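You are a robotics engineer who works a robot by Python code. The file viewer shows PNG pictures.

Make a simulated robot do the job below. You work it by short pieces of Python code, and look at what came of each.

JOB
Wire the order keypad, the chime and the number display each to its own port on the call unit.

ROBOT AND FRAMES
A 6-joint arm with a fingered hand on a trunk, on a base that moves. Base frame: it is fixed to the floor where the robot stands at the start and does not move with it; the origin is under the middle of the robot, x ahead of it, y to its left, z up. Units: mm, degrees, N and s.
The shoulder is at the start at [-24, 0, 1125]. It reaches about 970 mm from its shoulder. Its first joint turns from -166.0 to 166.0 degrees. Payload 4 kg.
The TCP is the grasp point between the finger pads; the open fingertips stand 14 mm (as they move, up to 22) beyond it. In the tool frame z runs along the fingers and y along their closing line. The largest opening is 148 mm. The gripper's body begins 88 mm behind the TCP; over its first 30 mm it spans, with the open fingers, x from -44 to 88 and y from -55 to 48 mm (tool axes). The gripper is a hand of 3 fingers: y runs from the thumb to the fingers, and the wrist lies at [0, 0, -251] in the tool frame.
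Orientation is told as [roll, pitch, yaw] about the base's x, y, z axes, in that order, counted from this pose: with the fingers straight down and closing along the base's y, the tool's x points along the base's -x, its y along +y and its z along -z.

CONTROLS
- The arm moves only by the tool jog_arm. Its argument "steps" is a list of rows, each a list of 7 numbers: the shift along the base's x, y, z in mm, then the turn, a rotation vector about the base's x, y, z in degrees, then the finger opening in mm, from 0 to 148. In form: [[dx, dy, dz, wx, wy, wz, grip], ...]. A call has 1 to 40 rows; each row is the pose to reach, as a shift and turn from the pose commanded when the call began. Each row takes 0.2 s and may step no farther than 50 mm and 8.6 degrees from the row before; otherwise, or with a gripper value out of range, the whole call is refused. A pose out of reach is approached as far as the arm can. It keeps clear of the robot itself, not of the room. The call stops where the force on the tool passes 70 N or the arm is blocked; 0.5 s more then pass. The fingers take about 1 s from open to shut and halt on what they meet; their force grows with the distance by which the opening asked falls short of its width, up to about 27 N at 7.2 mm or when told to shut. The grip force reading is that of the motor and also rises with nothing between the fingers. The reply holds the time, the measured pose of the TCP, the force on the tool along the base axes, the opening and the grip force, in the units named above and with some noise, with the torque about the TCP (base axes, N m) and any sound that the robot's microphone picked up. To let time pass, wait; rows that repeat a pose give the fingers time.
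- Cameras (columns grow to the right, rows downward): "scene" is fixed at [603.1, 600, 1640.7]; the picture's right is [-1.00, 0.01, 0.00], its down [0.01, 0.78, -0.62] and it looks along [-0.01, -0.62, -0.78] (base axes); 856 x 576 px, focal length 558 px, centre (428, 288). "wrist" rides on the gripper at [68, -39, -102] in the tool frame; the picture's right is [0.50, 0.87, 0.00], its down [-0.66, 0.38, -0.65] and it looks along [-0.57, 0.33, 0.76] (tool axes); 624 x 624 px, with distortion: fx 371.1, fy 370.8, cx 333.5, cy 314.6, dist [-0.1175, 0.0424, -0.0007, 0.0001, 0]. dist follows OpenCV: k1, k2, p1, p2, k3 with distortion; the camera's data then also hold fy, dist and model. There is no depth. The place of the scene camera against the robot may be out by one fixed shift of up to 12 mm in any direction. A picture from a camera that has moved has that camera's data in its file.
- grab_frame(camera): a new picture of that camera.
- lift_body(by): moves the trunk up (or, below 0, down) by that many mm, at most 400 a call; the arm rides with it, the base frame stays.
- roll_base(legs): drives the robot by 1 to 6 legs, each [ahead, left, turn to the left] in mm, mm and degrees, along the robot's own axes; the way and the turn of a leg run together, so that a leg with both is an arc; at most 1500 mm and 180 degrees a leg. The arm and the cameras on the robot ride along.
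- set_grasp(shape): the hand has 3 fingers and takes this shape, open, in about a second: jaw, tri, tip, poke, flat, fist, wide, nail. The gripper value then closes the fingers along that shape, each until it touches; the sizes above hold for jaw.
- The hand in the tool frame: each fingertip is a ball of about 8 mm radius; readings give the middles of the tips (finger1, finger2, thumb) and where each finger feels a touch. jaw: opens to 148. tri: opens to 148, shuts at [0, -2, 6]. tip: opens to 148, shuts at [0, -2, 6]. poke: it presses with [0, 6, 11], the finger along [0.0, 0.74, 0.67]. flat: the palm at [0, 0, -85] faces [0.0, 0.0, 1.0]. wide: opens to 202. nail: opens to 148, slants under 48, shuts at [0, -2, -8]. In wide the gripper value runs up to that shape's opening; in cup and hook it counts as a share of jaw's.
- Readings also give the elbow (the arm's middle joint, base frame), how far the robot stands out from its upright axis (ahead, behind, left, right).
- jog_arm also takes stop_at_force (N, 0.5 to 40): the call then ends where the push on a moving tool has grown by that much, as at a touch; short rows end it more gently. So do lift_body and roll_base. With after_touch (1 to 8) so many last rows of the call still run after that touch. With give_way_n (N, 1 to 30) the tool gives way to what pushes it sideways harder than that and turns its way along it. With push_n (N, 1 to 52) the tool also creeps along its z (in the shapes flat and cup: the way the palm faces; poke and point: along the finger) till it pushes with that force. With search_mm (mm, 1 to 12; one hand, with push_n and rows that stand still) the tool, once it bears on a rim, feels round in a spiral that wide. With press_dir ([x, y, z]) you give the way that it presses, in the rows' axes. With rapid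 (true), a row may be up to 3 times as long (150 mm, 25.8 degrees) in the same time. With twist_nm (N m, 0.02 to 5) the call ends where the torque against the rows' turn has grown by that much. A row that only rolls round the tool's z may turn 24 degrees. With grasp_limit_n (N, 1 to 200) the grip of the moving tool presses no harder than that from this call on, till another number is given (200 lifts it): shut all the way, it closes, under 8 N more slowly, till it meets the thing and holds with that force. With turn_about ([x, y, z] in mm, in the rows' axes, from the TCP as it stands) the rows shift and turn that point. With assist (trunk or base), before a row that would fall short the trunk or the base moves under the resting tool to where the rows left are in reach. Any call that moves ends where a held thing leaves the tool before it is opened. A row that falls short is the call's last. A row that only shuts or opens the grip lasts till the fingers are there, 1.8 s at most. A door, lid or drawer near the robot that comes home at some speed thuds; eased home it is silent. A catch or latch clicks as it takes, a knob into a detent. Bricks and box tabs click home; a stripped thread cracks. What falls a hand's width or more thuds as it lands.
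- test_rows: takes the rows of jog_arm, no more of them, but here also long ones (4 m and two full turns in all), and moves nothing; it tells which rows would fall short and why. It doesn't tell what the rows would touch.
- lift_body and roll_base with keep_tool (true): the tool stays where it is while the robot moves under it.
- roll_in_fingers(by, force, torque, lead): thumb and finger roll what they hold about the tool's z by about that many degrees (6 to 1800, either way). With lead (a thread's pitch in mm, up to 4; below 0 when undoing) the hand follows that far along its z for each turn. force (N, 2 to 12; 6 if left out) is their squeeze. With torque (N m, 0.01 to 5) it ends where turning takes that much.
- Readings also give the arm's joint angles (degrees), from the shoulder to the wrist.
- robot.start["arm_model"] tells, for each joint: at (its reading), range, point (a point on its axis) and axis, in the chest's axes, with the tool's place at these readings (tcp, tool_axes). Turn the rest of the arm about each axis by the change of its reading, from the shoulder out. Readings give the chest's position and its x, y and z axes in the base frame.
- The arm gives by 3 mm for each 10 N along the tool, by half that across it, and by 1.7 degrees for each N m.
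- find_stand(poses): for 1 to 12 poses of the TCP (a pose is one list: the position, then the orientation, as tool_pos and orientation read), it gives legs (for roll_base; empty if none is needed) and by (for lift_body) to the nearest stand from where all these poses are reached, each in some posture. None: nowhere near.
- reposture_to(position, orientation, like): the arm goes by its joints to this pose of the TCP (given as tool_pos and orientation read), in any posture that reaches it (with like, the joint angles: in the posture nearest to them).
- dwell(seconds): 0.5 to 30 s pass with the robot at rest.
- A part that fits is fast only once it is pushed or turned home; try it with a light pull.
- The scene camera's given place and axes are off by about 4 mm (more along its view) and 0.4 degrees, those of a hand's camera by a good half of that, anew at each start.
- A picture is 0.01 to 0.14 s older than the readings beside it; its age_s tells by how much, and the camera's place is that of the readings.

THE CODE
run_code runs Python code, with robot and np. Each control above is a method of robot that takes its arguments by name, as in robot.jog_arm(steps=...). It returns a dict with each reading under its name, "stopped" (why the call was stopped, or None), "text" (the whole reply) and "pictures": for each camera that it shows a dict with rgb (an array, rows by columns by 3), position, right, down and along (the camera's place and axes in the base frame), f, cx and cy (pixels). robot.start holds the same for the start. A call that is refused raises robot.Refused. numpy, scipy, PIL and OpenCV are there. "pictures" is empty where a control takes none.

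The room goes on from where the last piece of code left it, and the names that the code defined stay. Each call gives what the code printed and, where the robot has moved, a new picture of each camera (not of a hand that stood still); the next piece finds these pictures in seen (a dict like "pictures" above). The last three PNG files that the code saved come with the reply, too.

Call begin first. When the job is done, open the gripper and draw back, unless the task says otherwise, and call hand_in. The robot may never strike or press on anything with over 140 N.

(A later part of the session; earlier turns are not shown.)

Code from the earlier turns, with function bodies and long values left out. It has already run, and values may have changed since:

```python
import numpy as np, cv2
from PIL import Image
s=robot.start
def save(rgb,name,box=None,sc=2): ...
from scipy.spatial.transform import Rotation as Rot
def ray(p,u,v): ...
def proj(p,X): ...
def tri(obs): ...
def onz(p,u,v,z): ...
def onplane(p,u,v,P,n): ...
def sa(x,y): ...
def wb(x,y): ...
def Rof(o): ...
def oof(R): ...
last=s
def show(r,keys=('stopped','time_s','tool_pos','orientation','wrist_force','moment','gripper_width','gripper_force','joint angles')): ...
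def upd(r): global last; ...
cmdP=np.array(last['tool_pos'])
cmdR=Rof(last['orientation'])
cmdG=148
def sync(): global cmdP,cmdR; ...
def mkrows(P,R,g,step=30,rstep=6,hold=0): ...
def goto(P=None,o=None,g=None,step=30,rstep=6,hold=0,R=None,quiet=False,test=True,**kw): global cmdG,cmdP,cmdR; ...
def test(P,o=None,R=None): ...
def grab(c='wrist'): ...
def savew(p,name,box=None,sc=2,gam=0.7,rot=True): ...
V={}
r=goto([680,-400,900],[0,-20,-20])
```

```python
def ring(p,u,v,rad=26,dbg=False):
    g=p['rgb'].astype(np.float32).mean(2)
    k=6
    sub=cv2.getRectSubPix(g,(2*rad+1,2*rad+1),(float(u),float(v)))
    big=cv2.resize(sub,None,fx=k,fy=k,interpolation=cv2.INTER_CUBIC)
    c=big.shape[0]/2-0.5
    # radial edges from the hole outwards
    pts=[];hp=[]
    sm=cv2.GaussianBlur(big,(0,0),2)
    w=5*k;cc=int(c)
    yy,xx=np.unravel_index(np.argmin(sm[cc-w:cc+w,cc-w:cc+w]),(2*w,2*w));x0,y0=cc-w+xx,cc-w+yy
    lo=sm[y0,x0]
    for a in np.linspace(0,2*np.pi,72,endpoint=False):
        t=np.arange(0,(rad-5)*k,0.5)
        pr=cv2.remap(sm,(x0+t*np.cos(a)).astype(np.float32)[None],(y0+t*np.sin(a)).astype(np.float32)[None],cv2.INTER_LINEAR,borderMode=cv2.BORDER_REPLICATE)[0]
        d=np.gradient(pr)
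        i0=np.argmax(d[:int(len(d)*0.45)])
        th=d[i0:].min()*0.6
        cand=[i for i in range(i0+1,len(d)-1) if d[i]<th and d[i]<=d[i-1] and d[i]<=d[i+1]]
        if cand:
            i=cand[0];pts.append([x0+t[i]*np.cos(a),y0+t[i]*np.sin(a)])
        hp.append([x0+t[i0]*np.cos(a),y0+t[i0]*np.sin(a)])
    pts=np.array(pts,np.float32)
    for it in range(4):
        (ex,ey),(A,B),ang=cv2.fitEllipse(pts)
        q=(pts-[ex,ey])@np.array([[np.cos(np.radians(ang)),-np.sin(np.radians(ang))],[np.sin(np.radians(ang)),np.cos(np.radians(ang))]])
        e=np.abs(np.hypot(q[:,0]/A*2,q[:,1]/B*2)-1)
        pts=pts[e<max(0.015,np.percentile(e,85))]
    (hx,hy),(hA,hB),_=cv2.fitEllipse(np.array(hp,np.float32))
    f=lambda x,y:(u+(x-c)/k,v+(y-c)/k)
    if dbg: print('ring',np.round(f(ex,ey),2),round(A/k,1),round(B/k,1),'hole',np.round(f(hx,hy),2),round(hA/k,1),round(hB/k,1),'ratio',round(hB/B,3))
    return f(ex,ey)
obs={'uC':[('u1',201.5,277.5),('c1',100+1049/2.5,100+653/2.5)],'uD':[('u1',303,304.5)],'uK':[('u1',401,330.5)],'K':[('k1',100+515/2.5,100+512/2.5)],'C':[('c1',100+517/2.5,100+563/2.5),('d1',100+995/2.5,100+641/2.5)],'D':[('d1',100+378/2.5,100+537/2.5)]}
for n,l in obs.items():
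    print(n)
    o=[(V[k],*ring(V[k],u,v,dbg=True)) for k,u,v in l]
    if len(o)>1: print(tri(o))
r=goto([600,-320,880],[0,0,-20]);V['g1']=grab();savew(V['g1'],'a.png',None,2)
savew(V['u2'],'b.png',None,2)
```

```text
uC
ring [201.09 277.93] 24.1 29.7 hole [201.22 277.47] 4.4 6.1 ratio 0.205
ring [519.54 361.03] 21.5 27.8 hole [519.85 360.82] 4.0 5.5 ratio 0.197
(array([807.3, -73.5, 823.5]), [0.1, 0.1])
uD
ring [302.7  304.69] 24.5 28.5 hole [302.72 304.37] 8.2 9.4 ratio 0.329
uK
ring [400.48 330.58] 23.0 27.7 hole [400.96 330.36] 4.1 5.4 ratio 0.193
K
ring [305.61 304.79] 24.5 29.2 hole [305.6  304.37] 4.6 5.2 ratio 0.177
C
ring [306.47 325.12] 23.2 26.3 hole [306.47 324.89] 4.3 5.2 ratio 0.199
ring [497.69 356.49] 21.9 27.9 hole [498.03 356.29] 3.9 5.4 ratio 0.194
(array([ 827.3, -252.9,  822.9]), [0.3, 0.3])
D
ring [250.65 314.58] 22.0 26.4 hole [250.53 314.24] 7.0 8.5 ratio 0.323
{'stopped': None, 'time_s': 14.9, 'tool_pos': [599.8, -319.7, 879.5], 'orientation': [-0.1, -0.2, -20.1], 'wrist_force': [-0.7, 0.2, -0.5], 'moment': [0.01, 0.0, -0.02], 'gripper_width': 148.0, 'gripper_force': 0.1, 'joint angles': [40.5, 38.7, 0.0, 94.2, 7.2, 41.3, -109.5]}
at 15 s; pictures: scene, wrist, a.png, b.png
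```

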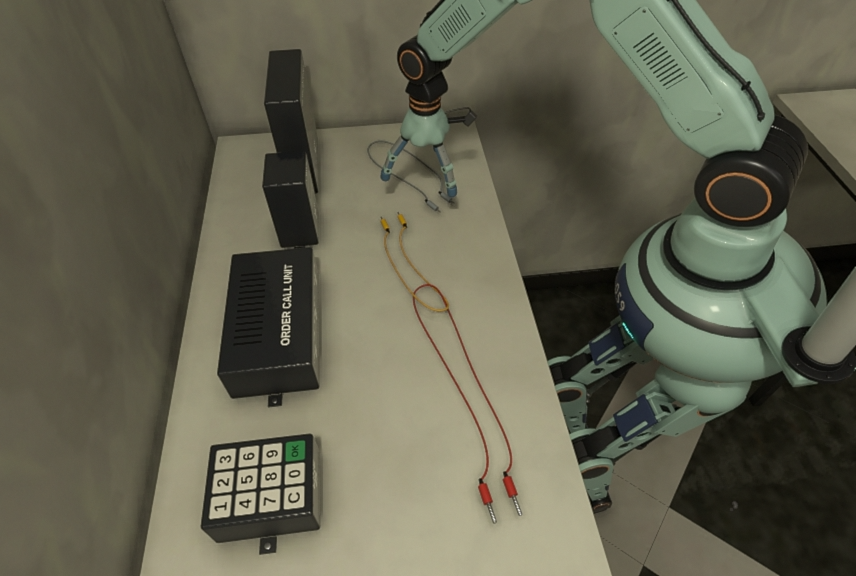

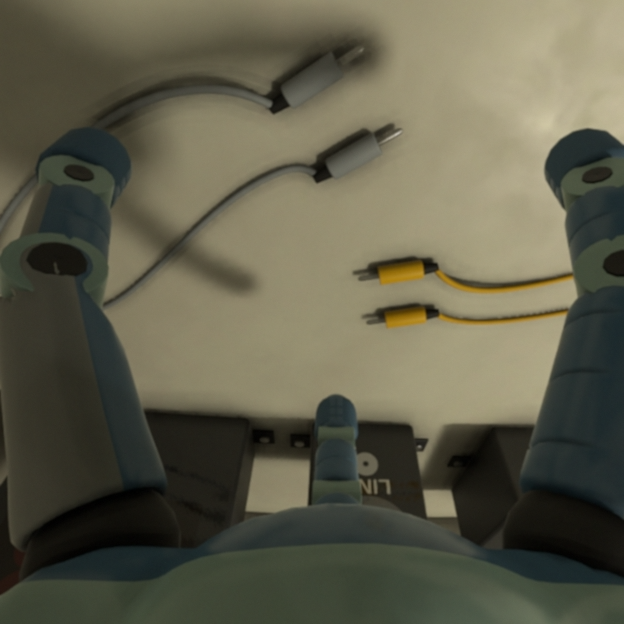

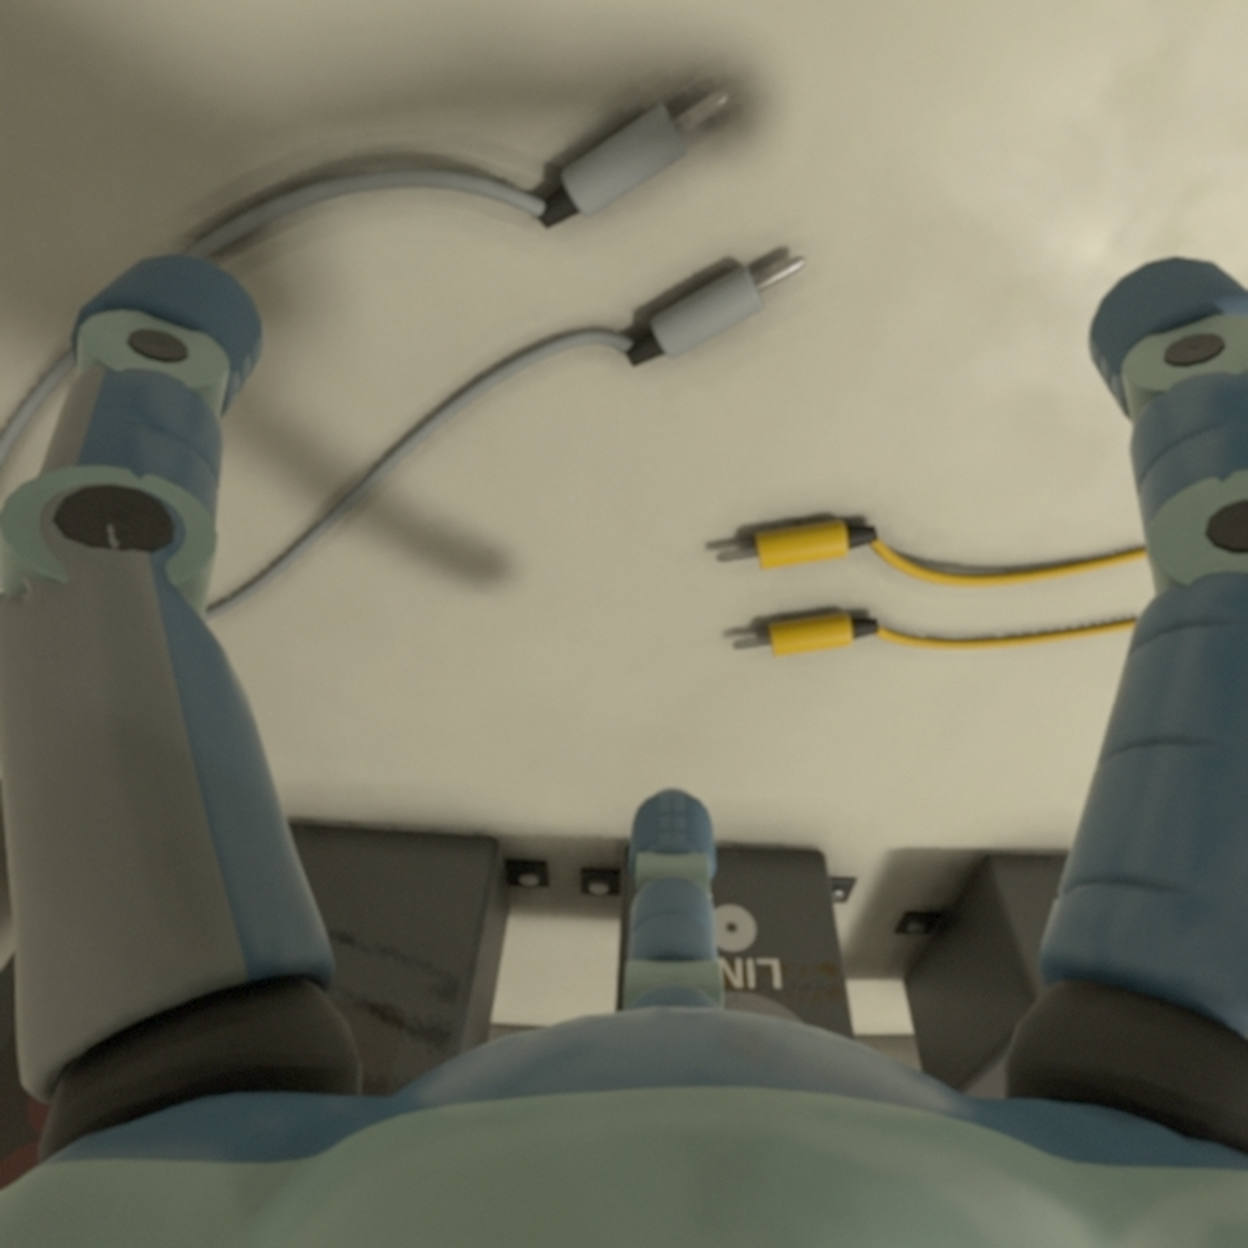

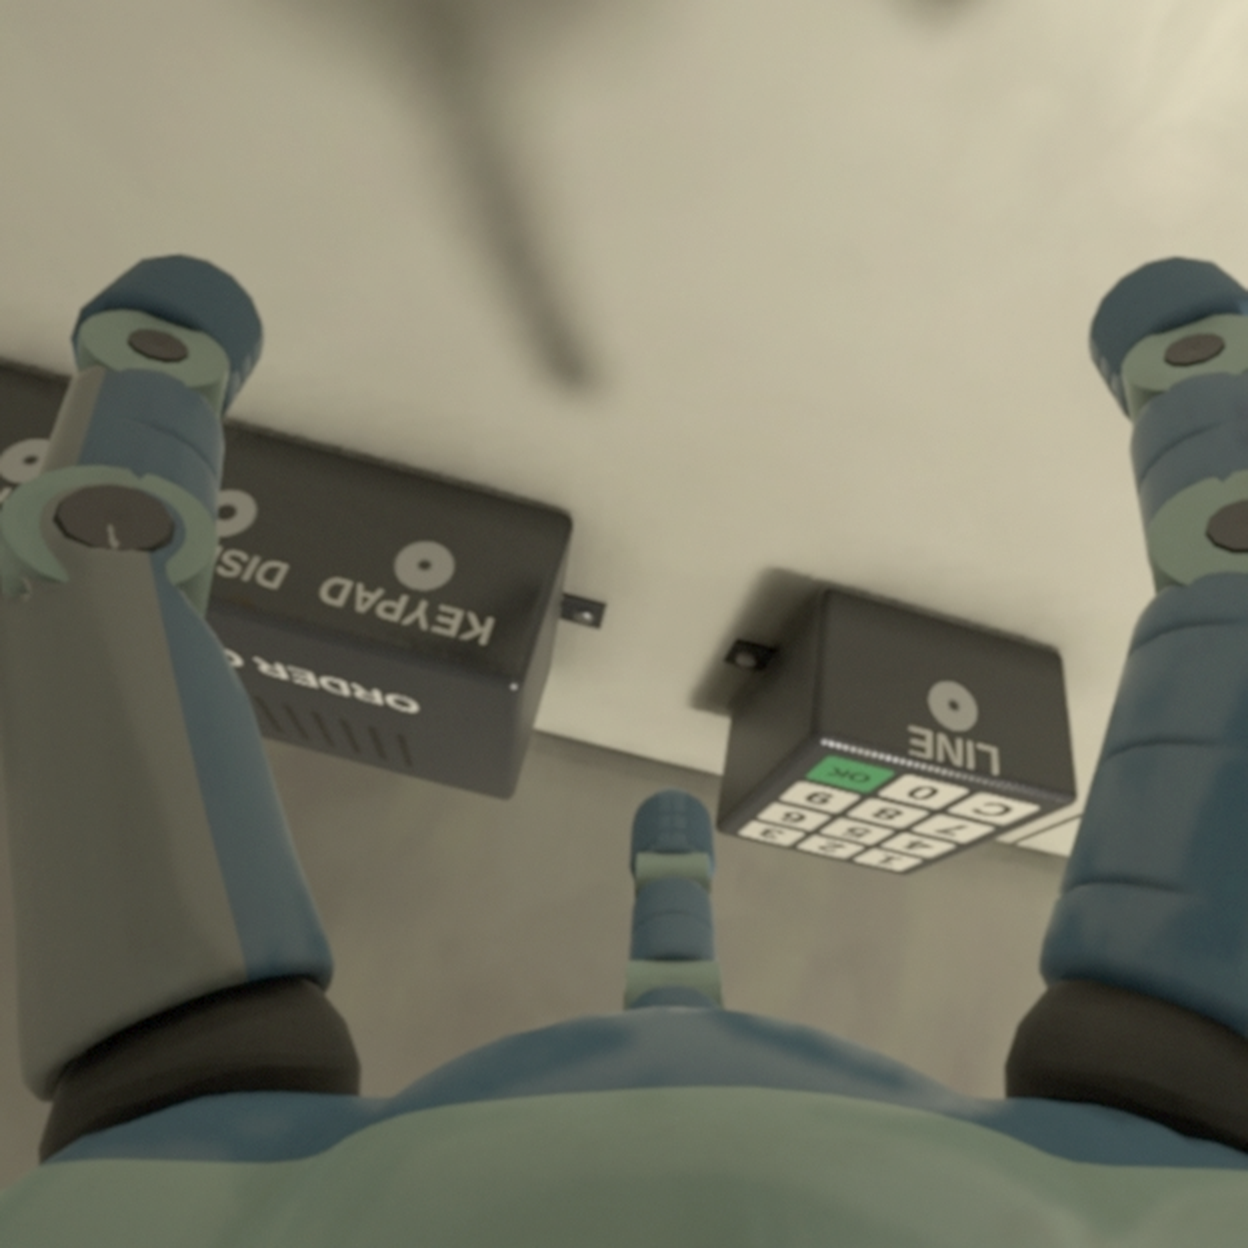

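```python
obs['uK'].append(('u2',212,282.5));obs['K'].append(('u2',476,352.5));obs['C'].append(('g1',366,464))
port={}
for n,l in obs.items():
    if n=='C': l=l[:2]
    o=[(V[k],*ring(V[k],u,v)) for k,u,v in l]
    if len(o)>1: port[n]=tri(o)[0];print(n,tri(o))
d=port['uK']-port['uC'];print('yaw',np.degrees(np.arctan2(-d[0],d[1])))
d=port['K']-port['C'];print('yaw',np.degrees(np.arctan2(-d[0],d[1])))
yawT=6.4;nT=np.array([np.cos(np.radians(yawT)),np.sin(np.radians(yawT)),0])
port['uD']=onplane(V['u1'],302.7,304.69,port['uC'],nT)
port['D']=onplane(V['d1'],250.65,314.58,port['C'],nT);print(port)
g=V['g1']
print(tri([(g,733/2,645/2),(V['c1'],100+484/2.5,100+134/2.5)]),tri([(g,878/2,626/2),(V['c1'],100+700/2.5,100+114/2.5)]))
for n,pts in dict(yA=[(733,645),(771,639),(852,629),(878,626)],yB=[(718,556),(758,550),(847,538),(876,533)],g1=[(804,260),(755,288),(660,339),(631,355)],g2=[(727,97),(675,128),(573,194),(543,215)]).items():
    P=[onz(g,x/2,y/2,789) for x,y in pts];print(n,P,[round(np.linalg.norm(P[i+1]-P[i]),1) for i in range(3)])
savew(g,'a.png',(250,20,470,350),4)
```

```text
uC (array([807.3, -73.5, 823.5]), [0.1, 0.1])
uK (array([788.9,  85. , 823.5]), [0.6, 0.6])
K (array([765.1, 303.8, 823.4]), [0.3, 0.3])
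C (array([ 827.3, -252.9,  822.9]), [0.3, 0.3])
yaw 6.621731479056283
yaw 6.37520739783259
{'uC': array([807.3, -73.5, 823.5]), 'uK': array([788.9,  85. , 823.5]), 'K': array([765.1, 303.8, 823.4]), 'C': array([ 827.3, -252.9,  822.9]), 'uD': array([798.4,   6. , 823.6]), 'D': array([ 850.7, -461.6,  821.7])}
(array([ 693.2, -280.6,  786.9]), [0.2, 0.2]) (array([ 674.5, -233.1,  787.8]), [0.1, 0.1])
yA [array([ 691.1, -281.2,  789. ]), array([ 686. , -268.8,  789. ]), array([ 676.4, -242.2,  789. ]), array([ 673.5, -233.7,  789. ])] [np.float64(13.4), np.float64(28.3), np.float64(9.0)]
yB [array([ 654.8, -294.7,  789. ]), array([ 650.3, -282.7,  789. ]), array([ 640.7, -256.3,  789. ]), array([ 637.2, -247.9,  789. ])] [np.float64(12.8), np.float64(28.1), np.float64(9.1)]
g1 [array([ 563.7, -293.1,  789. ]), array([ 572.6, -303.3,  789. ]), array([ 589.8, -324.6,  789. ]), array([ 595.4, -331.4,  789. ])] [np.float64(13.5), np.float64(27.4), np.float64(8.8)]
g2 [array([ 533.3, -319.3,  789. ]), array([ 541.4, -329.5,  789. ]), array([ 558.9, -350.6,  789. ]), array([ 564.7, -357.2,  789. ])] [np.float64(13.0), np.float64(27.4), np.float64(8.8)]
at 15 s; pictures: a.png
```

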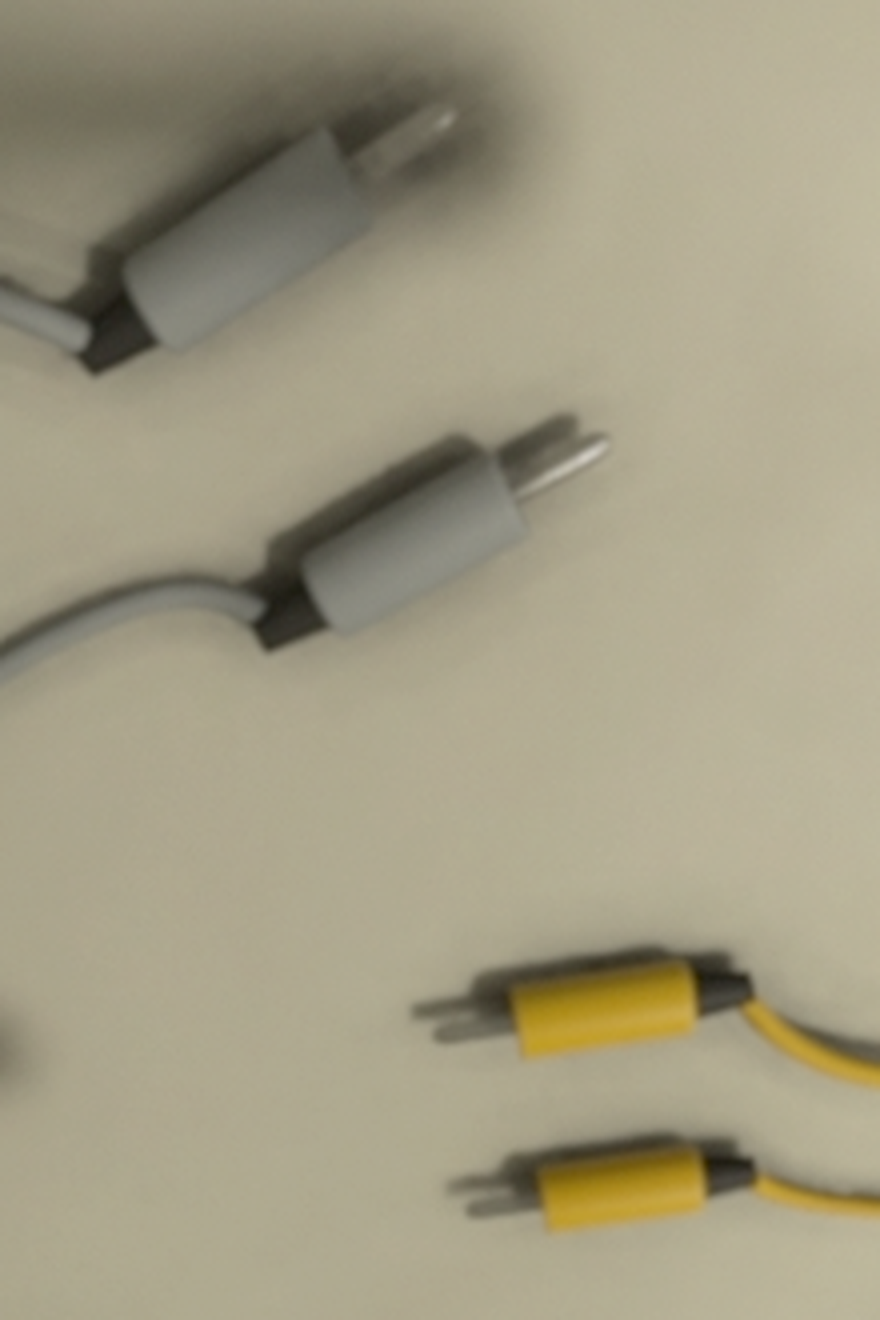

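```python
r=goto([600,-60,900],[0,0,-20]);V['x1']=grab()
ims=[]
for sh in ['jaw','tip','nail']:
    r=upd(robot.set_grasp(shape=sh));cmdG=148
    for gg in [60,40,25,13,0]:
        r=goto(g=gg,quiet=True,hold=2)
        print(sh,gg,r['gripper_width'],r['gripper_force'],r['fingertips'])
        if gg==13: ims.append(grab()['rgb'])
Image.fromarray(np.hstack(ims)).save('a.png')
savew(V['x1'],'b.png',None,2)
```

```text
{'stopped': None, 'time_s': 17.2, 'tool_pos': [598.9, -60.8, 901.8], 'orientation': [-0.2, -0.2, -20.1], 'wrist_force': [0.4, -0.6, -0.7], 'moment': [0.01, -0.02, 0.01], 'gripper_width': 148.0, 'gripper_force': 0.0, 'joint angles': [12.1, 25.0, 0.0, 114.3, 2.4, 33.3, -77.9]}
jaw 60 60.3 0.0 [[32.2, 18.8, 4.6], [-32.3, 19.4, 4.7], [0.5, -37.6, 5.0]]
jaw 40 41.0 0.0 [[22.9, 13.6, 5.2], [-22.9, 13.6, 4.7], [0.5, -28.5, 5.8]]
jaw 25 23.8 0.0 [[18.2, 10.5, 6.0], [-18.2, 9.5, 5.8], [0.1, -19.6, 6.3]]
jaw 13 11.8 0.0 [[12.8, 6.9, 6.6], [-11.5, 6.7, 6.3], [0.0, -13.4, 7.0]]
jaw 0 0.0 26.7 [[4.3, 4.1, 5.8], [-5.6, 3.8, 6.1], [0.2, -5.5, 6.2]]
tip 60 60.1 0.1 [[33.0, 19.2, 5.9], [-31.6, 19.2, 6.6], [-0.5, -37.4, 6.0]]
tip 40 40.5 0.0 [[24.3, 13.5, 6.3], [-23.9, 13.1, 5.9], [0.5, -28.1, 5.9]]
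tip 25 24.7 0.0 [[13.9, 9.7, 5.2], [-15.0, 9.1, 5.3], [0.0, -17.8, 5.6]]
tip 13 12.9 0.0 [[11.5, 6.8, 5.9], [-12.2, 6.5, 5.7], [0.4, -14.8, 6.5]]
tip 0 0.0 26.2 [[5.3, 3.4, 5.4], [-4.9, 3.2, 6.2], [-0.3, -4.2, 5.3]]
nail 60 57.4 0.1 [[31.8, 17.2, -1.7], [-32.3, 19.7, -1.6], [0.1, -38.8, -1.7]]
nail 40 39.5 0.1 [[24.3, 14.1, -7.3], [-24.3, 13.8, -8.2], [0.8, -29.0, -8.0]]
nail 25 25.0 0.1 [[18.4, 11.0, -8.9], [-16.4, 10.3, -7.8], [-0.2, -20.4, -8.4]]
nail 13 12.6 0.0 [[11.7, 7.4, -8.9], [-10.9, 6.5, -8.6], [0.0, -13.5, -9.1]]
nail 0 0.0 27.1 [[5.3, 4.1, -7.9], [-4.6, 4.0, -7.8], [0.0, -5.0, -8.4]]
at 44 s; pictures: scene, wrist, a.png, b.png
```

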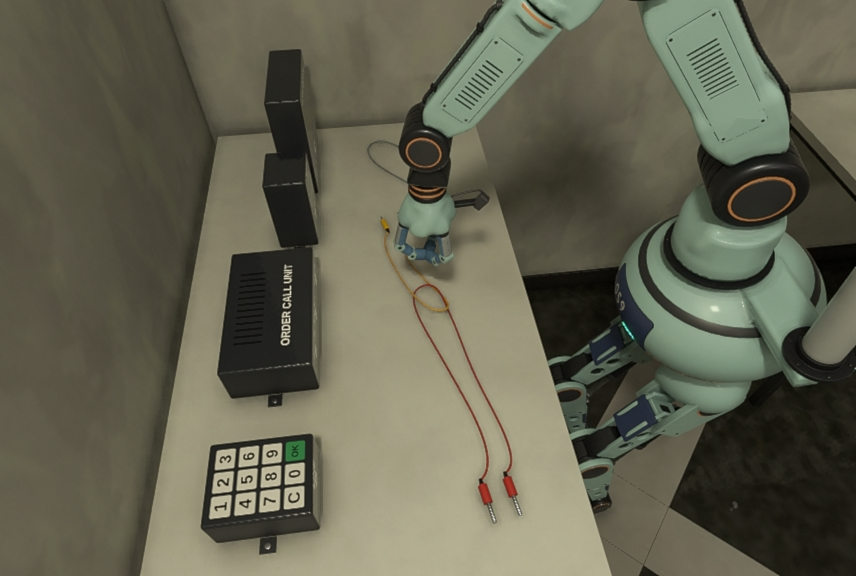

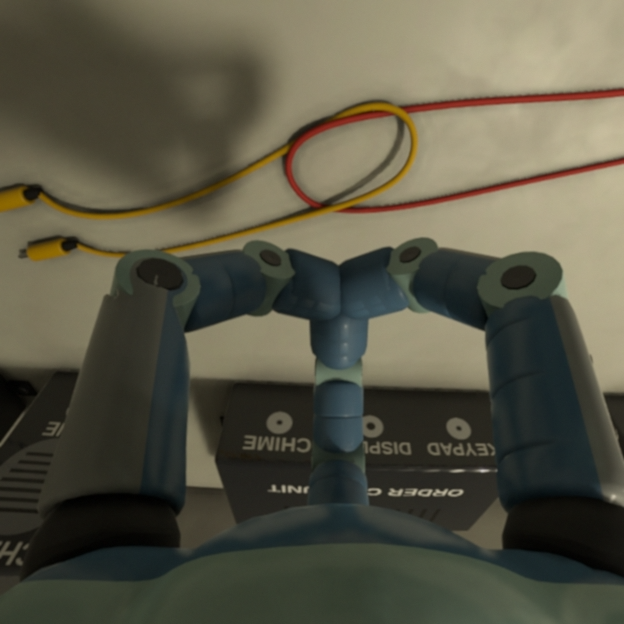

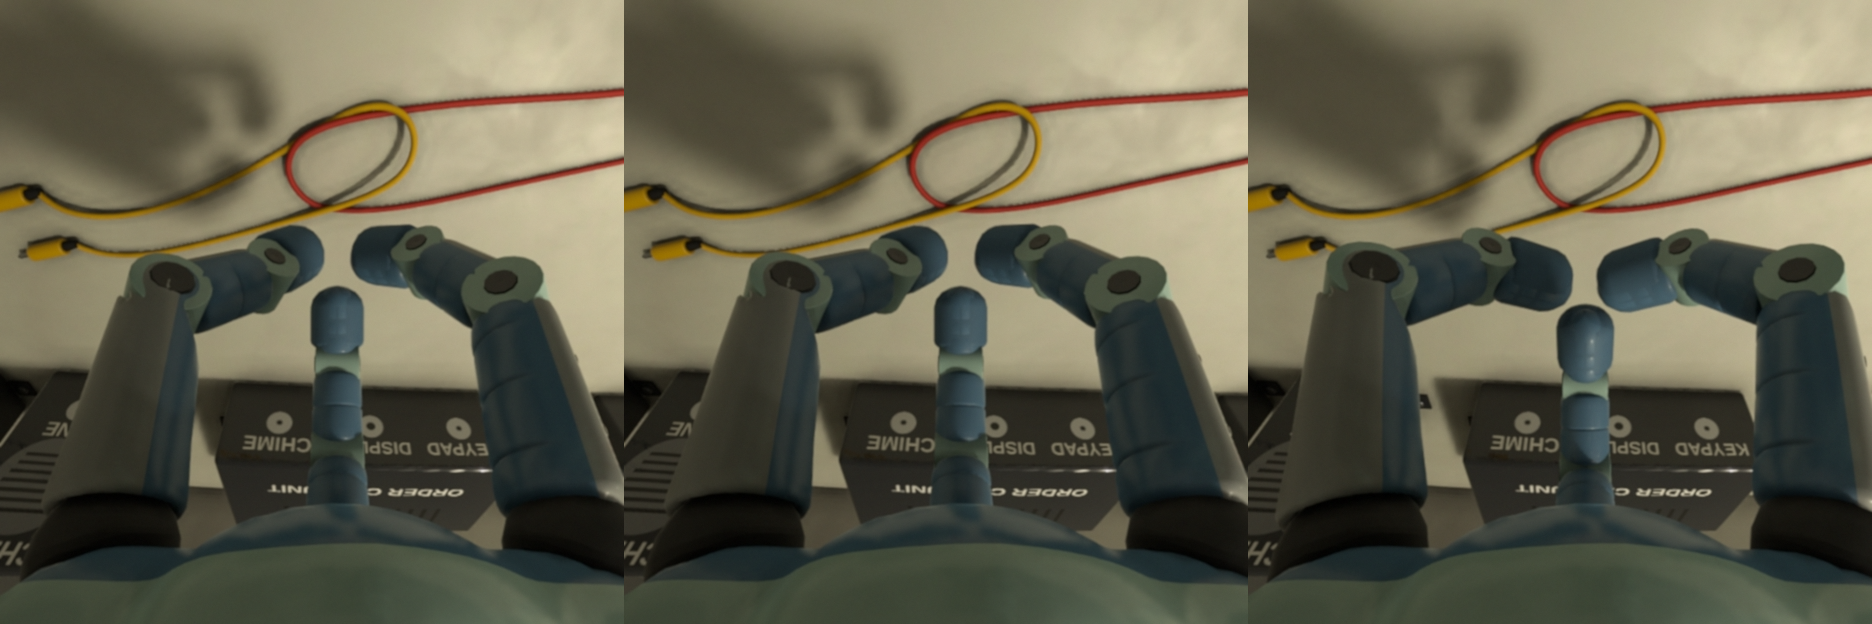

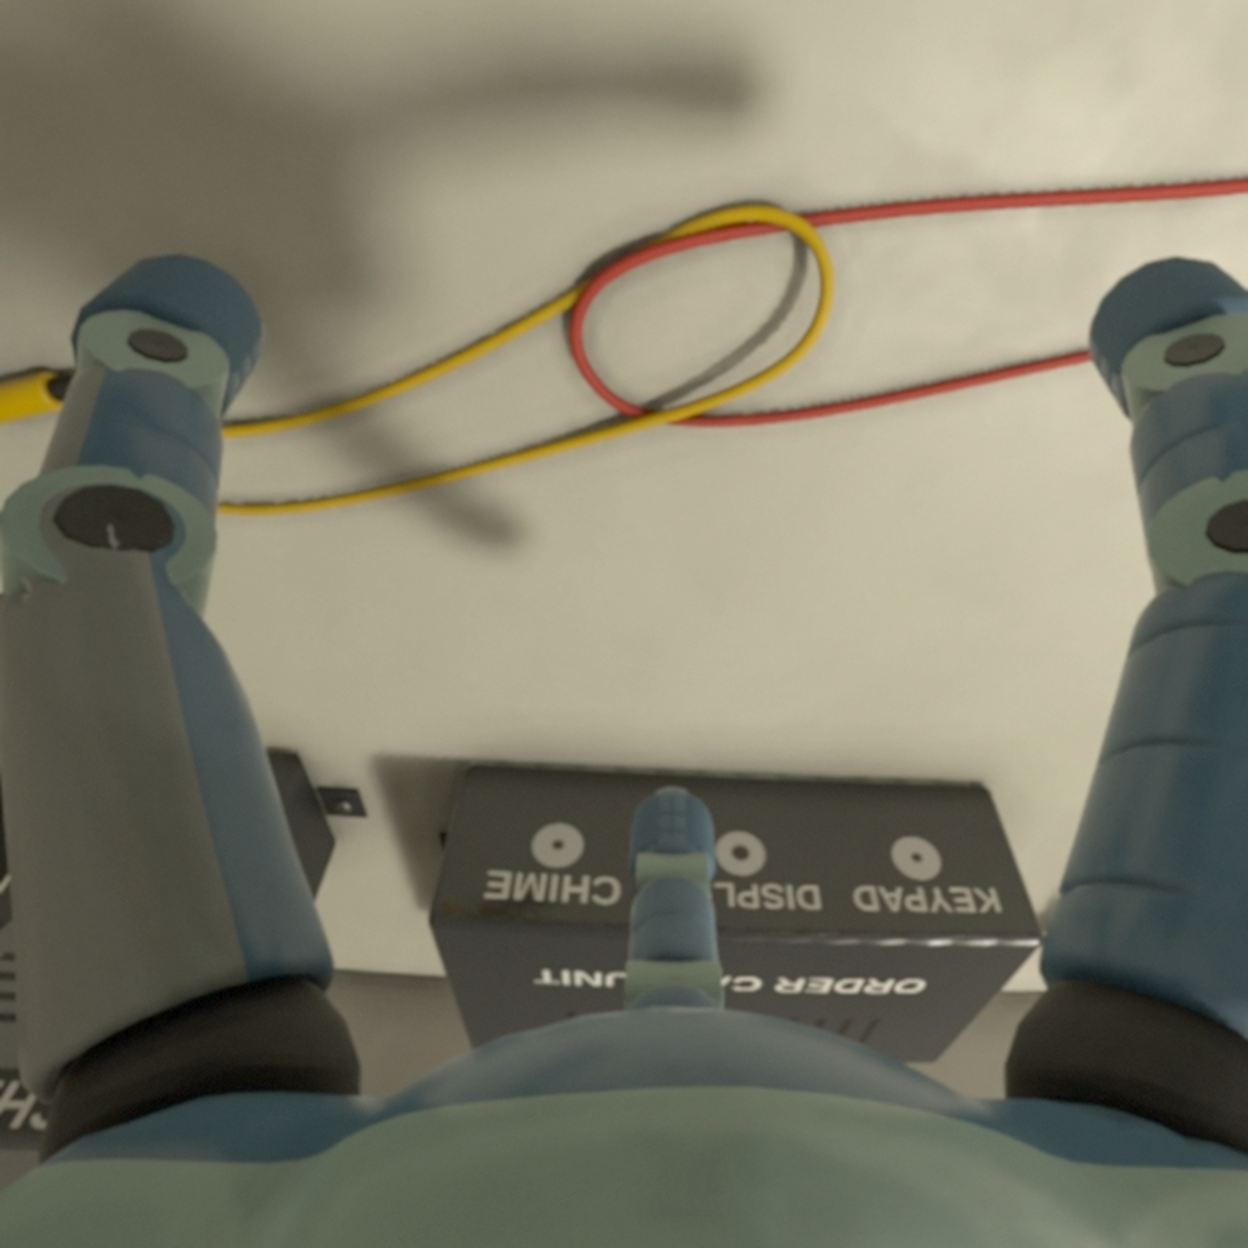

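```python
Rt=Rof(last['orientation']);Pt=np.array(last['tool_pos'])
p=grab()
camT=dict(p);camT['position']=Rt.T@(p['position']-Pt)
for k in('right','down','along'):camT[k]=Rt.T@p[k]
print({k:np.round(camT[k],3) for k in('position','right','down','along')})
for off in (8,10,12):
  print(off,'jaw13',[onplane(camT,u,v,[off,0,0],np.array([1.,0,0])) for u,v in[(172,275),(274,257),(110,520)]])
  print(off,'nail13',[onplane(camT,u,v,[off,0,0],np.array([1.,0,0])) for u,v in[(1373-1248,267),(1490-1248,245)]])
  print(off,'open',[onplane(camT,u,v,[off,0,0],np.array([1.,0,0])) for u,v in[(57,259),(79,172)]])
r=upd(robot.set_grasp(shape='jaw'));cmdG=148
r=goto([560,150,1000],[0,0,0],g=15,hold=3)
sc=grab('scene');uv=proj(sc,last['tool_pos']);print(uv)
save(sc['rgb'],'a.png',(uv[0]-90,uv[1]-130,uv[0]+90,uv[1]+40),6)
```

```text
{'position': array([  67.067,  -38.558, -102.017]), 'right': array([0.502, 0.865, 0.001]), 'down': array([-0.656,  0.382, -0.652]), 'along': array([-0.564,  0.327,  0.759])}
8 jaw13 [array([  8. , -46.8, -33.6]), array([  8. , -24.6,  -8.3]), array([  8. , -38.8, -84.9])]
8 nail13 [array([  8. , -56.1, -37.2]), array([  8. , -34.5,  -9.7])]
8 open [array([  8. , -67.4, -42.7]), array([  8. , -79.7, -10.7])]
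10 jaw13 [array([ 10. , -46.5, -35.9]), array([ 10. , -25.1, -11.5]), array([ 10. , -38.8, -85.4])]
10 nail13 [array([ 10. , -55.5, -39.4]), array([ 10. , -34.6, -12.9])]
10 open [array([ 10. , -66.4, -44.7]), array([ 10. , -78.3, -13.8])]
12 jaw13 [array([ 12. , -46.2, -38.2]), array([ 12. , -25.6, -14.7]), array([ 12. , -38.7, -86. ])]
12 nail13 [array([ 12. , -54.9, -41.6]), array([ 12. , -34.8, -16. ])]
12 open [array([ 12. , -65.4, -46.7]), array([ 12. , -76.9, -16.9])]
{'stopped': None, 'time_s': 47.3, 'tool_pos': [560.8, 149.6, 998.8], 'orientation': [0.2, 0.0, -0.1], 'wrist_force': [0.0, -0.8, -0.1], 'moment': [0.01, 0.02, 0.0], 'gripper_width': 14.5, 'gripper_force': 0.0, 'joint angles': [-16.1, 13.5, 0.0, 113.0, -2.7, 46.2, -66.0]}
[453.31289223 322.06328237]
at 47 s; pictures: scene, wrist, a.png
```

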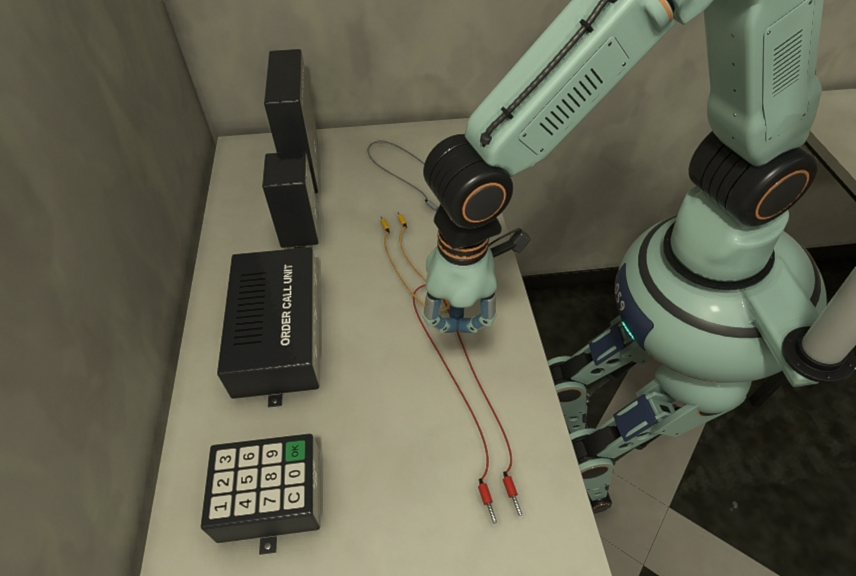

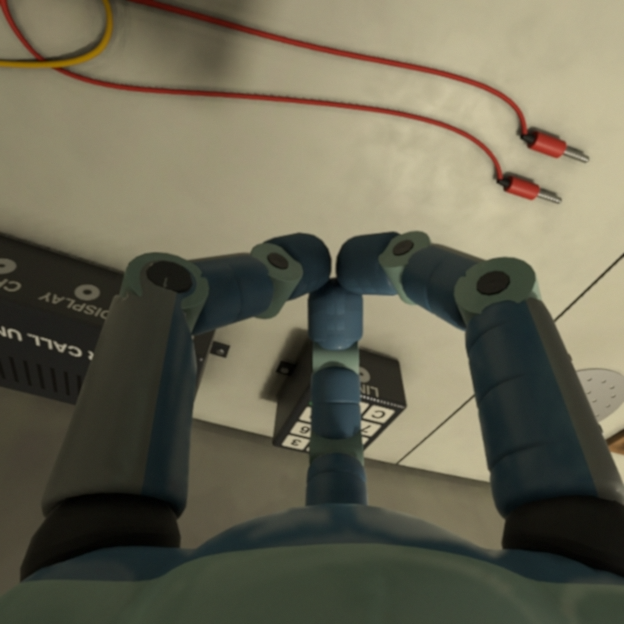

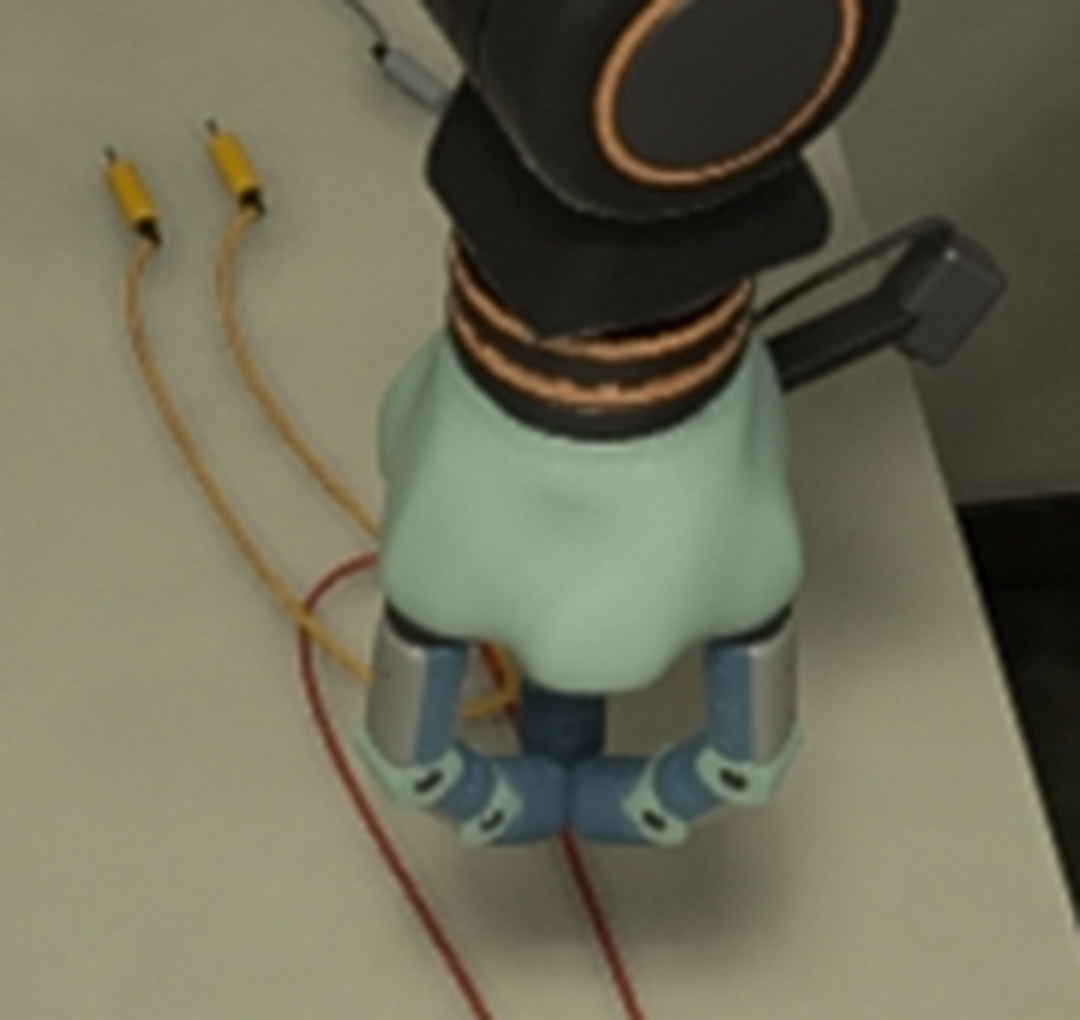

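```python
def tips(r=None):
    r=r or last
    t=np.array(r['fingertips']);return 'w %.1f F %.1f r %s z %s'%(r['gripper_width'],r['gripper_force'],np.hypot(t[:,0],t[:,1]).round(1),t[:,2])
print(tips())
r=upd(robot.dwell(seconds=1));print(tips());print(r['text'])
for gg in [40,30,24,20,16,12,8,20]:
    r=goto(g=gg,quiet=True,hold=2);a=tips();r=upd(robot.dwell(seconds=0.5));print(gg,a,'|',tips())
```

```text
w 14.5 F 0.0 r [10.1  9.2 12.6] z [4.2 4.5 3.7]
w 15.0 F 0.1 r [16.2 14.9 15.1] z [6.3 6.7 6. ]
time_s: 48.3
tool_pos: [560.8, 149.6, 998.8]
orientation: [0.2, 0.0, -0.1]
wrist_force: [0.8, 0.2, -0.2]
mean force: [0.08, 0.17, -0.21]
moment: [-0.01, -0.01, -0.02]
gripper_width: 15.0
gripper_force: 0.1
shape: jaw
fingertips: [[14.1, 7.9, 6.3], [-13.1, 7.1, 6.7], [0.8, -15.1, 6.0]]
joint angles: [-16.1, 13.5, 0.0, 113.0, -2.7, 46.1, -66.0]
elbow: [308.0, 37.4, 1463.3]
trunk travel left (down, up): [-275.0, 42.0]
robot x, y, heading: [172.1, -10.6, 6.2]
stands out: [461.0, 278.0, 347.0, 260.0]
chest position: [118.5, -17.0, 1128.6]
chest axes: [[0.9856, 0.1058, -0.1322], [-0.1067, 0.9943, 0.0], [0.1315, 0.0141, 0.9912]]
40 w 40.1 F 0.1 r [27.3 27.5 27.8] z [6.2 6.2 6.2] | w 40.1 F 0.0 r [27.3 27.5 27.8] z [6.2 6.2 6.2]
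30 w 31.1 F 0.1 r [22.6 21.9 22.9] z [5.6 4.8 6.7] | w 30.1 F 0.1 r [22.6 22.7 22.9] z [5.6 6.7 6.7]
24 w 24.2 F 0.0 r [19.8 19.2 20.1] z [6.4 6.  6.2] | w 24.4 F 0.0 r [19.8 19.2 20.1] z [6.4 6.  6.2]
20 w 19.8 F 0.0 r [17.7 16.6 17.8] z [6.3 6.4 6.2] | w 20.0 F 0.1 r [17.7 17.9 17.8] z [6.3 5.8 6.2]
16 w 16.4 F 0.0 r [15.1 16.7 14.9] z [6.3 5.6 5.5] | w 16.1 F 0.0 r [16.9 16.7 14.9] z [6.7 5.6 5.5]
12 w 12.8 F 0.0 r [12.5 12.7 13.8] z [5.3 4.7 5.5] | w 12.2 F 0.1 r [14.9 14.7 13.8] z [6.  5.7 5.5]
8 w 6.2 F 0.0 r [10.3 10.2 10.6] z [4.8 5.4 5.5] | w 7.4 F 0.1 r [11.4 11.8 11.8] z [6.2 5.8 6.3]
20 w 19.9 F 0.0 r [18.5 18.6 17.8] z [5.8 5.8 5.6] | w 19.9 F 0.0 r [18.5 18.6 17.8] z [5.8 5.8 5.6]
at 61 s; pictures: scene, wrist
```

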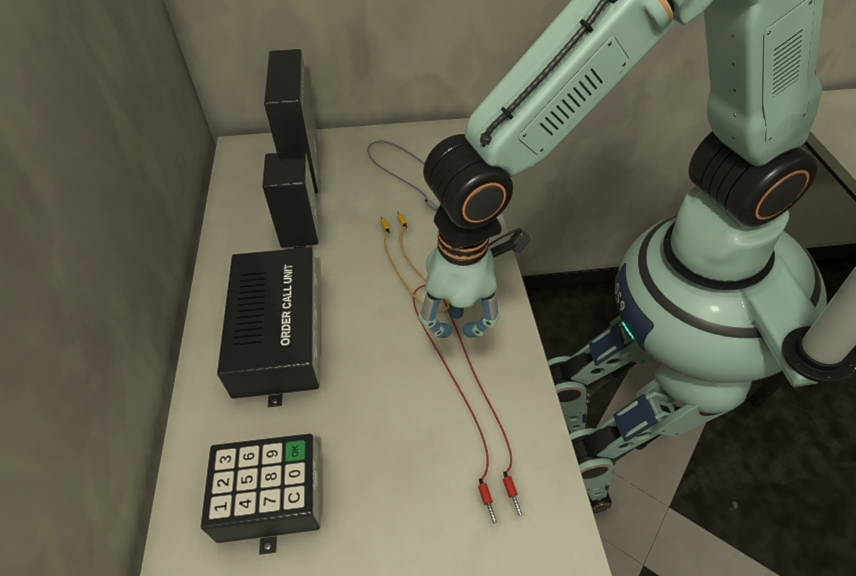

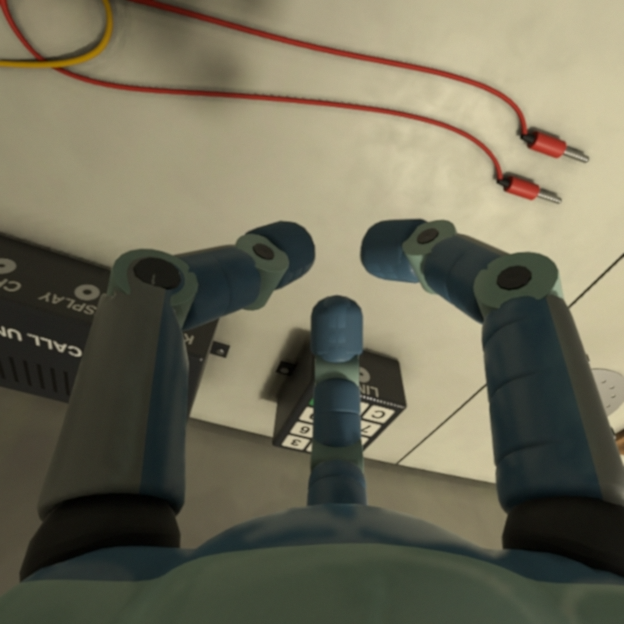

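```python
AM=robot.start['arm_model'];JI=[0,1,3,4,5,6]
def fk(q,st=None):
    st=st or last
    T=np.eye(4)
    for i in JI:
        ax=np.array(AM['axis'][i],float);ax/=np.linalg.norm(ax);pt=np.array(AM['point'][i],float)
        Rr=Rot.from_rotvec(ax*np.radians(q[i]-AM['at'][i])).as_matrix()
        M=np.eye(4);M[:3,:3]=Rr;M[:3,3]=pt-Rr@pt;T=T@M
    P=T[:3,:3]@np.array(AM['tcp'])+T[:3,3];R=T[:3,:3]@np.array(AM['tool_axes']).T
    C=np.array(st['chest axes']).T
    return C@P+np.array(st['chest position']),C@R
print(fk(last['joint angles']),last['tool_pos'])
from scipy.optimize import least_squares
def ik(P,R,q0,st=None):
    q0=np.array(q0,float)
    def f(x):
        q=q0.copy();q[JI]=x;p,r=fk(q,st)
        return np.r_[p-P,200*Rot.from_matrix(r@R.T).as_rotvec()]
    o=least_squares(f,q0[JI]);q=q0.copy();q[JI]=o.x
    return q.round(0),round(float(np.linalg.norm(o.fun)),1)
def ikpath(wps,q0=None,st=None,n=12):
    q=np.array(q0 if q0 is not None else last['joint angles'],float);P0,R0_=fk(q,st)
    for P,R in wps:
        w=Rot.from_matrix(R@R0_.T).as_rotvec();m6=99
        for i in range(1,n+1):
            q,e=ik(P0+(np.array(P)-P0)*i/n,Rot.from_rotvec(w*i/n).as_matrix()@R0_,q,st);m6=min(m6,abs(q[5]))
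        print(np.round(P),q,e,'min|j6|',m6);P0,R0_=np.array(P,float),R
    return q
fT=np.array([np.cos(np.radians(30)),np.sin(np.radians(30)),0]);zT=np.array([0,0,1.])
def gframe(th):
    t=np.radians(th);a=np.cos(t)*fT+np.sin(t)*zT;u=np.sin(t)*fT-np.cos(t)*zT
    return np.stack([a,np.cross(u,a),u],1)
def Rg(yaw,th=50,pitch=0):
    return Rot.from_euler('ZY',[yaw,-pitch],degrees=True).as_matrix()@gframe(th).T
QT=-8.35*fT+6*zT
def tcp_for(Q,R): return np.array(Q,float)-R@QT
def pose(Q,yaw,th=50): R=Rg(yaw,th);return tcp_for(Q,R),R
for n,Q,yaw in [('yA',[680,-250,790],-70),('g1',[587,-320,790],130),('r',[514,310,790],103)]:
    print(n);q=ikpath([pose([600,-100,950],yaw if yaw>0 else 60,0),pose([600,-100,950],yaw,0),pose(Q,yaw)])
for n,P in port.items():
    print(n);q=ikpath([pose([600,-100,950],60,0),pose([600,-100,950],6,0),pose(P-nT*30,6.4)])
```

```text
(array([561.76464411, 149.92915199, 998.55369647]), array([[-1.00004506e+00,  7.07054386e-04,  1.02800979e-03],
       [ 6.85014199e-04,  1.00000625e+00,  3.46288262e-03],
       [-1.07192836e-03,  3.45350688e-03, -9.99974210e-01]])) [560.7, 149.6, 998.8]
yA
[604. -93. 956.] [ 16.  20.   0. 111.   3.  42. -13.] 0.0 min|j6| 41.0
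[ 603. -108.  956.] [ 18.  20.   0. 111.   4.  42. 115.] 0.0 min|j6| 42.0
[ 680. -251.  800.] [  13.   52.    0.  105. -103.   43.  221.] 0.0 min|j6| 25.0
g1
[595. -94. 956.] [ 17.  19.   0. 113.   3.  41. -83.] 0.0 min|j6| 41.0
[595. -94. 956.] [ 17.  19.   0. 113.   3.  41. -83.] 0.0 min|j6| 41.0
[ 587. -319.  800.] [  44.   91.    0.   12.   15.  118. -108.] 11.1 min|j6| 44.0
r
[598. -92. 956.] [ 16.  19.   0. 112.   3.  41. -56.] 0.0 min|j6| 41.0
[598. -92. 956.] [ 16.  19.   0. 112.   3.  41. -56.] 0.0 min|j6| 41.0
[514. 311. 800.] [ -12.   50.    0.  113.   86.   48. -107.] 0.0 min|j6| 38.0
uC
[604. -93. 956.] [ 16.  20.   0. 111.   3.  42. -13.] 0.0 min|j6| 41.0
[608. -99. 956.] [ 17.  21.   0. 110.   3.  42.  41.] 0.0 min|j6| 42.0
[778. -77. 834.] [  17.   46.    0.  112.  156.   37. -110.] 0.0 min|j6| 10.0
uK
[604. -93. 956.] [ 16.  20.   0. 111.   3.  42. -13.] 0.0 min|j6| 41.0
[608. -99. 956.] [ 17.  21.   0. 110.   3.  42.  41.] 0.0 min|j6| 42.0
[760.  82. 834.] [  -4.   44.    0.  116.  185.   38. -122.] 0.0 min|j6| 4.0
K
[604. -93. 956.] [ 16.  20.   0. 111.   3.  42. -13.] 0.0 min|j6| 41.0
[608. -99. 956.] [ 17.  21.   0. 110.   3.  42.  41.] 0.0 min|j6| 42.0
[736. 301. 834.] [ -30.   49.    0.  103. -134.   35.  216.] 0.0 min|j6| 5.0
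C
[604. -93. 956.] [ 16.  20.   0. 111.   3.  42. -13.] 0.0 min|j6| 41.0
[608. -99. 956.] [ 17.  21.   0. 110.   3.  42.  41.] 0.0 min|j6| 42.0
[ 798. -256.  833.] [ 35.  53.   0.  94. 120.  35. -86.] 0.0 min|j6| 18.0
uD
[604. -93. 956.] [ 16.  20.   0. 111.   3.  42. -13.] 0.0 min|j6| 41.0
[608. -99. 956.] [ 17.  21.   0. 110.   3.  42.  41.] 0.0 min|j6| 42.0
[769.   3. 834.] [   7.   45.    0.  115.  171.   38. -116.] 0.0 min|j6| 7.0
D
[604. -93. 956.] [ 16.  20.   0. 111.   3.  42. -13.] 0.0 min|j6| 41.0
[608. -99. 956.] [ 17.  21.   0. 110.   3.  42.  41.] 0.0 min|j6| 42.0
[ 822. -465.  832.] [ 50.  73.   0.  48.  75.  42. -42.] 0.0 min|j6| 27.0
at 61 s; pictures: none, as the robot has not moved
```

```python
P,R=pose([678,-247,870],-70)
q,e=ik(P,R,[13,45,0,110,77,-43,41]);print(q,e)
q0=np.array(last['joint angles'])
for t in np.linspace(0,1,6): print(fk(q0+(q-q0)*t)[0].round())
r=goto(g=30,quiet=True)
r=upd(robot.reposture_to(position=list(map(float,P)),orientation=list(map(float,oof(R))),like=list(map(float,q))));show(r)
cmdP=P;cmdR=R
V['y1']=grab();savew(V['y1'],'a.png',None,2)
```

```text
[ 13.  40.   0. 110.  84. -42.  31.] 0.0
[562. 150. 999.]
[633. 164. 968.]
[713. 119. 947.]
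[766.  15. 926.]
[ 758. -123.  903.]
[ 681. -252.  885.]
{'stopped': None, 'time_s': 63.8, 'tool_pos': [679.0, -248.4, 880.7], 'orientation': [30.6, 41.6, 151.9], 'wrist_force': [-0.5, -0.2, 0.1], 'moment': [0.03, 0.0, 0.01], 'gripper_width': 30.0, 'gripper_force': 0.0, 'joint angles': [12.6, 40.6, 0.0, 110.0, 84.1, -42.0, 31.3]}
at 64 s; pictures: scene, wrist, a.png
```

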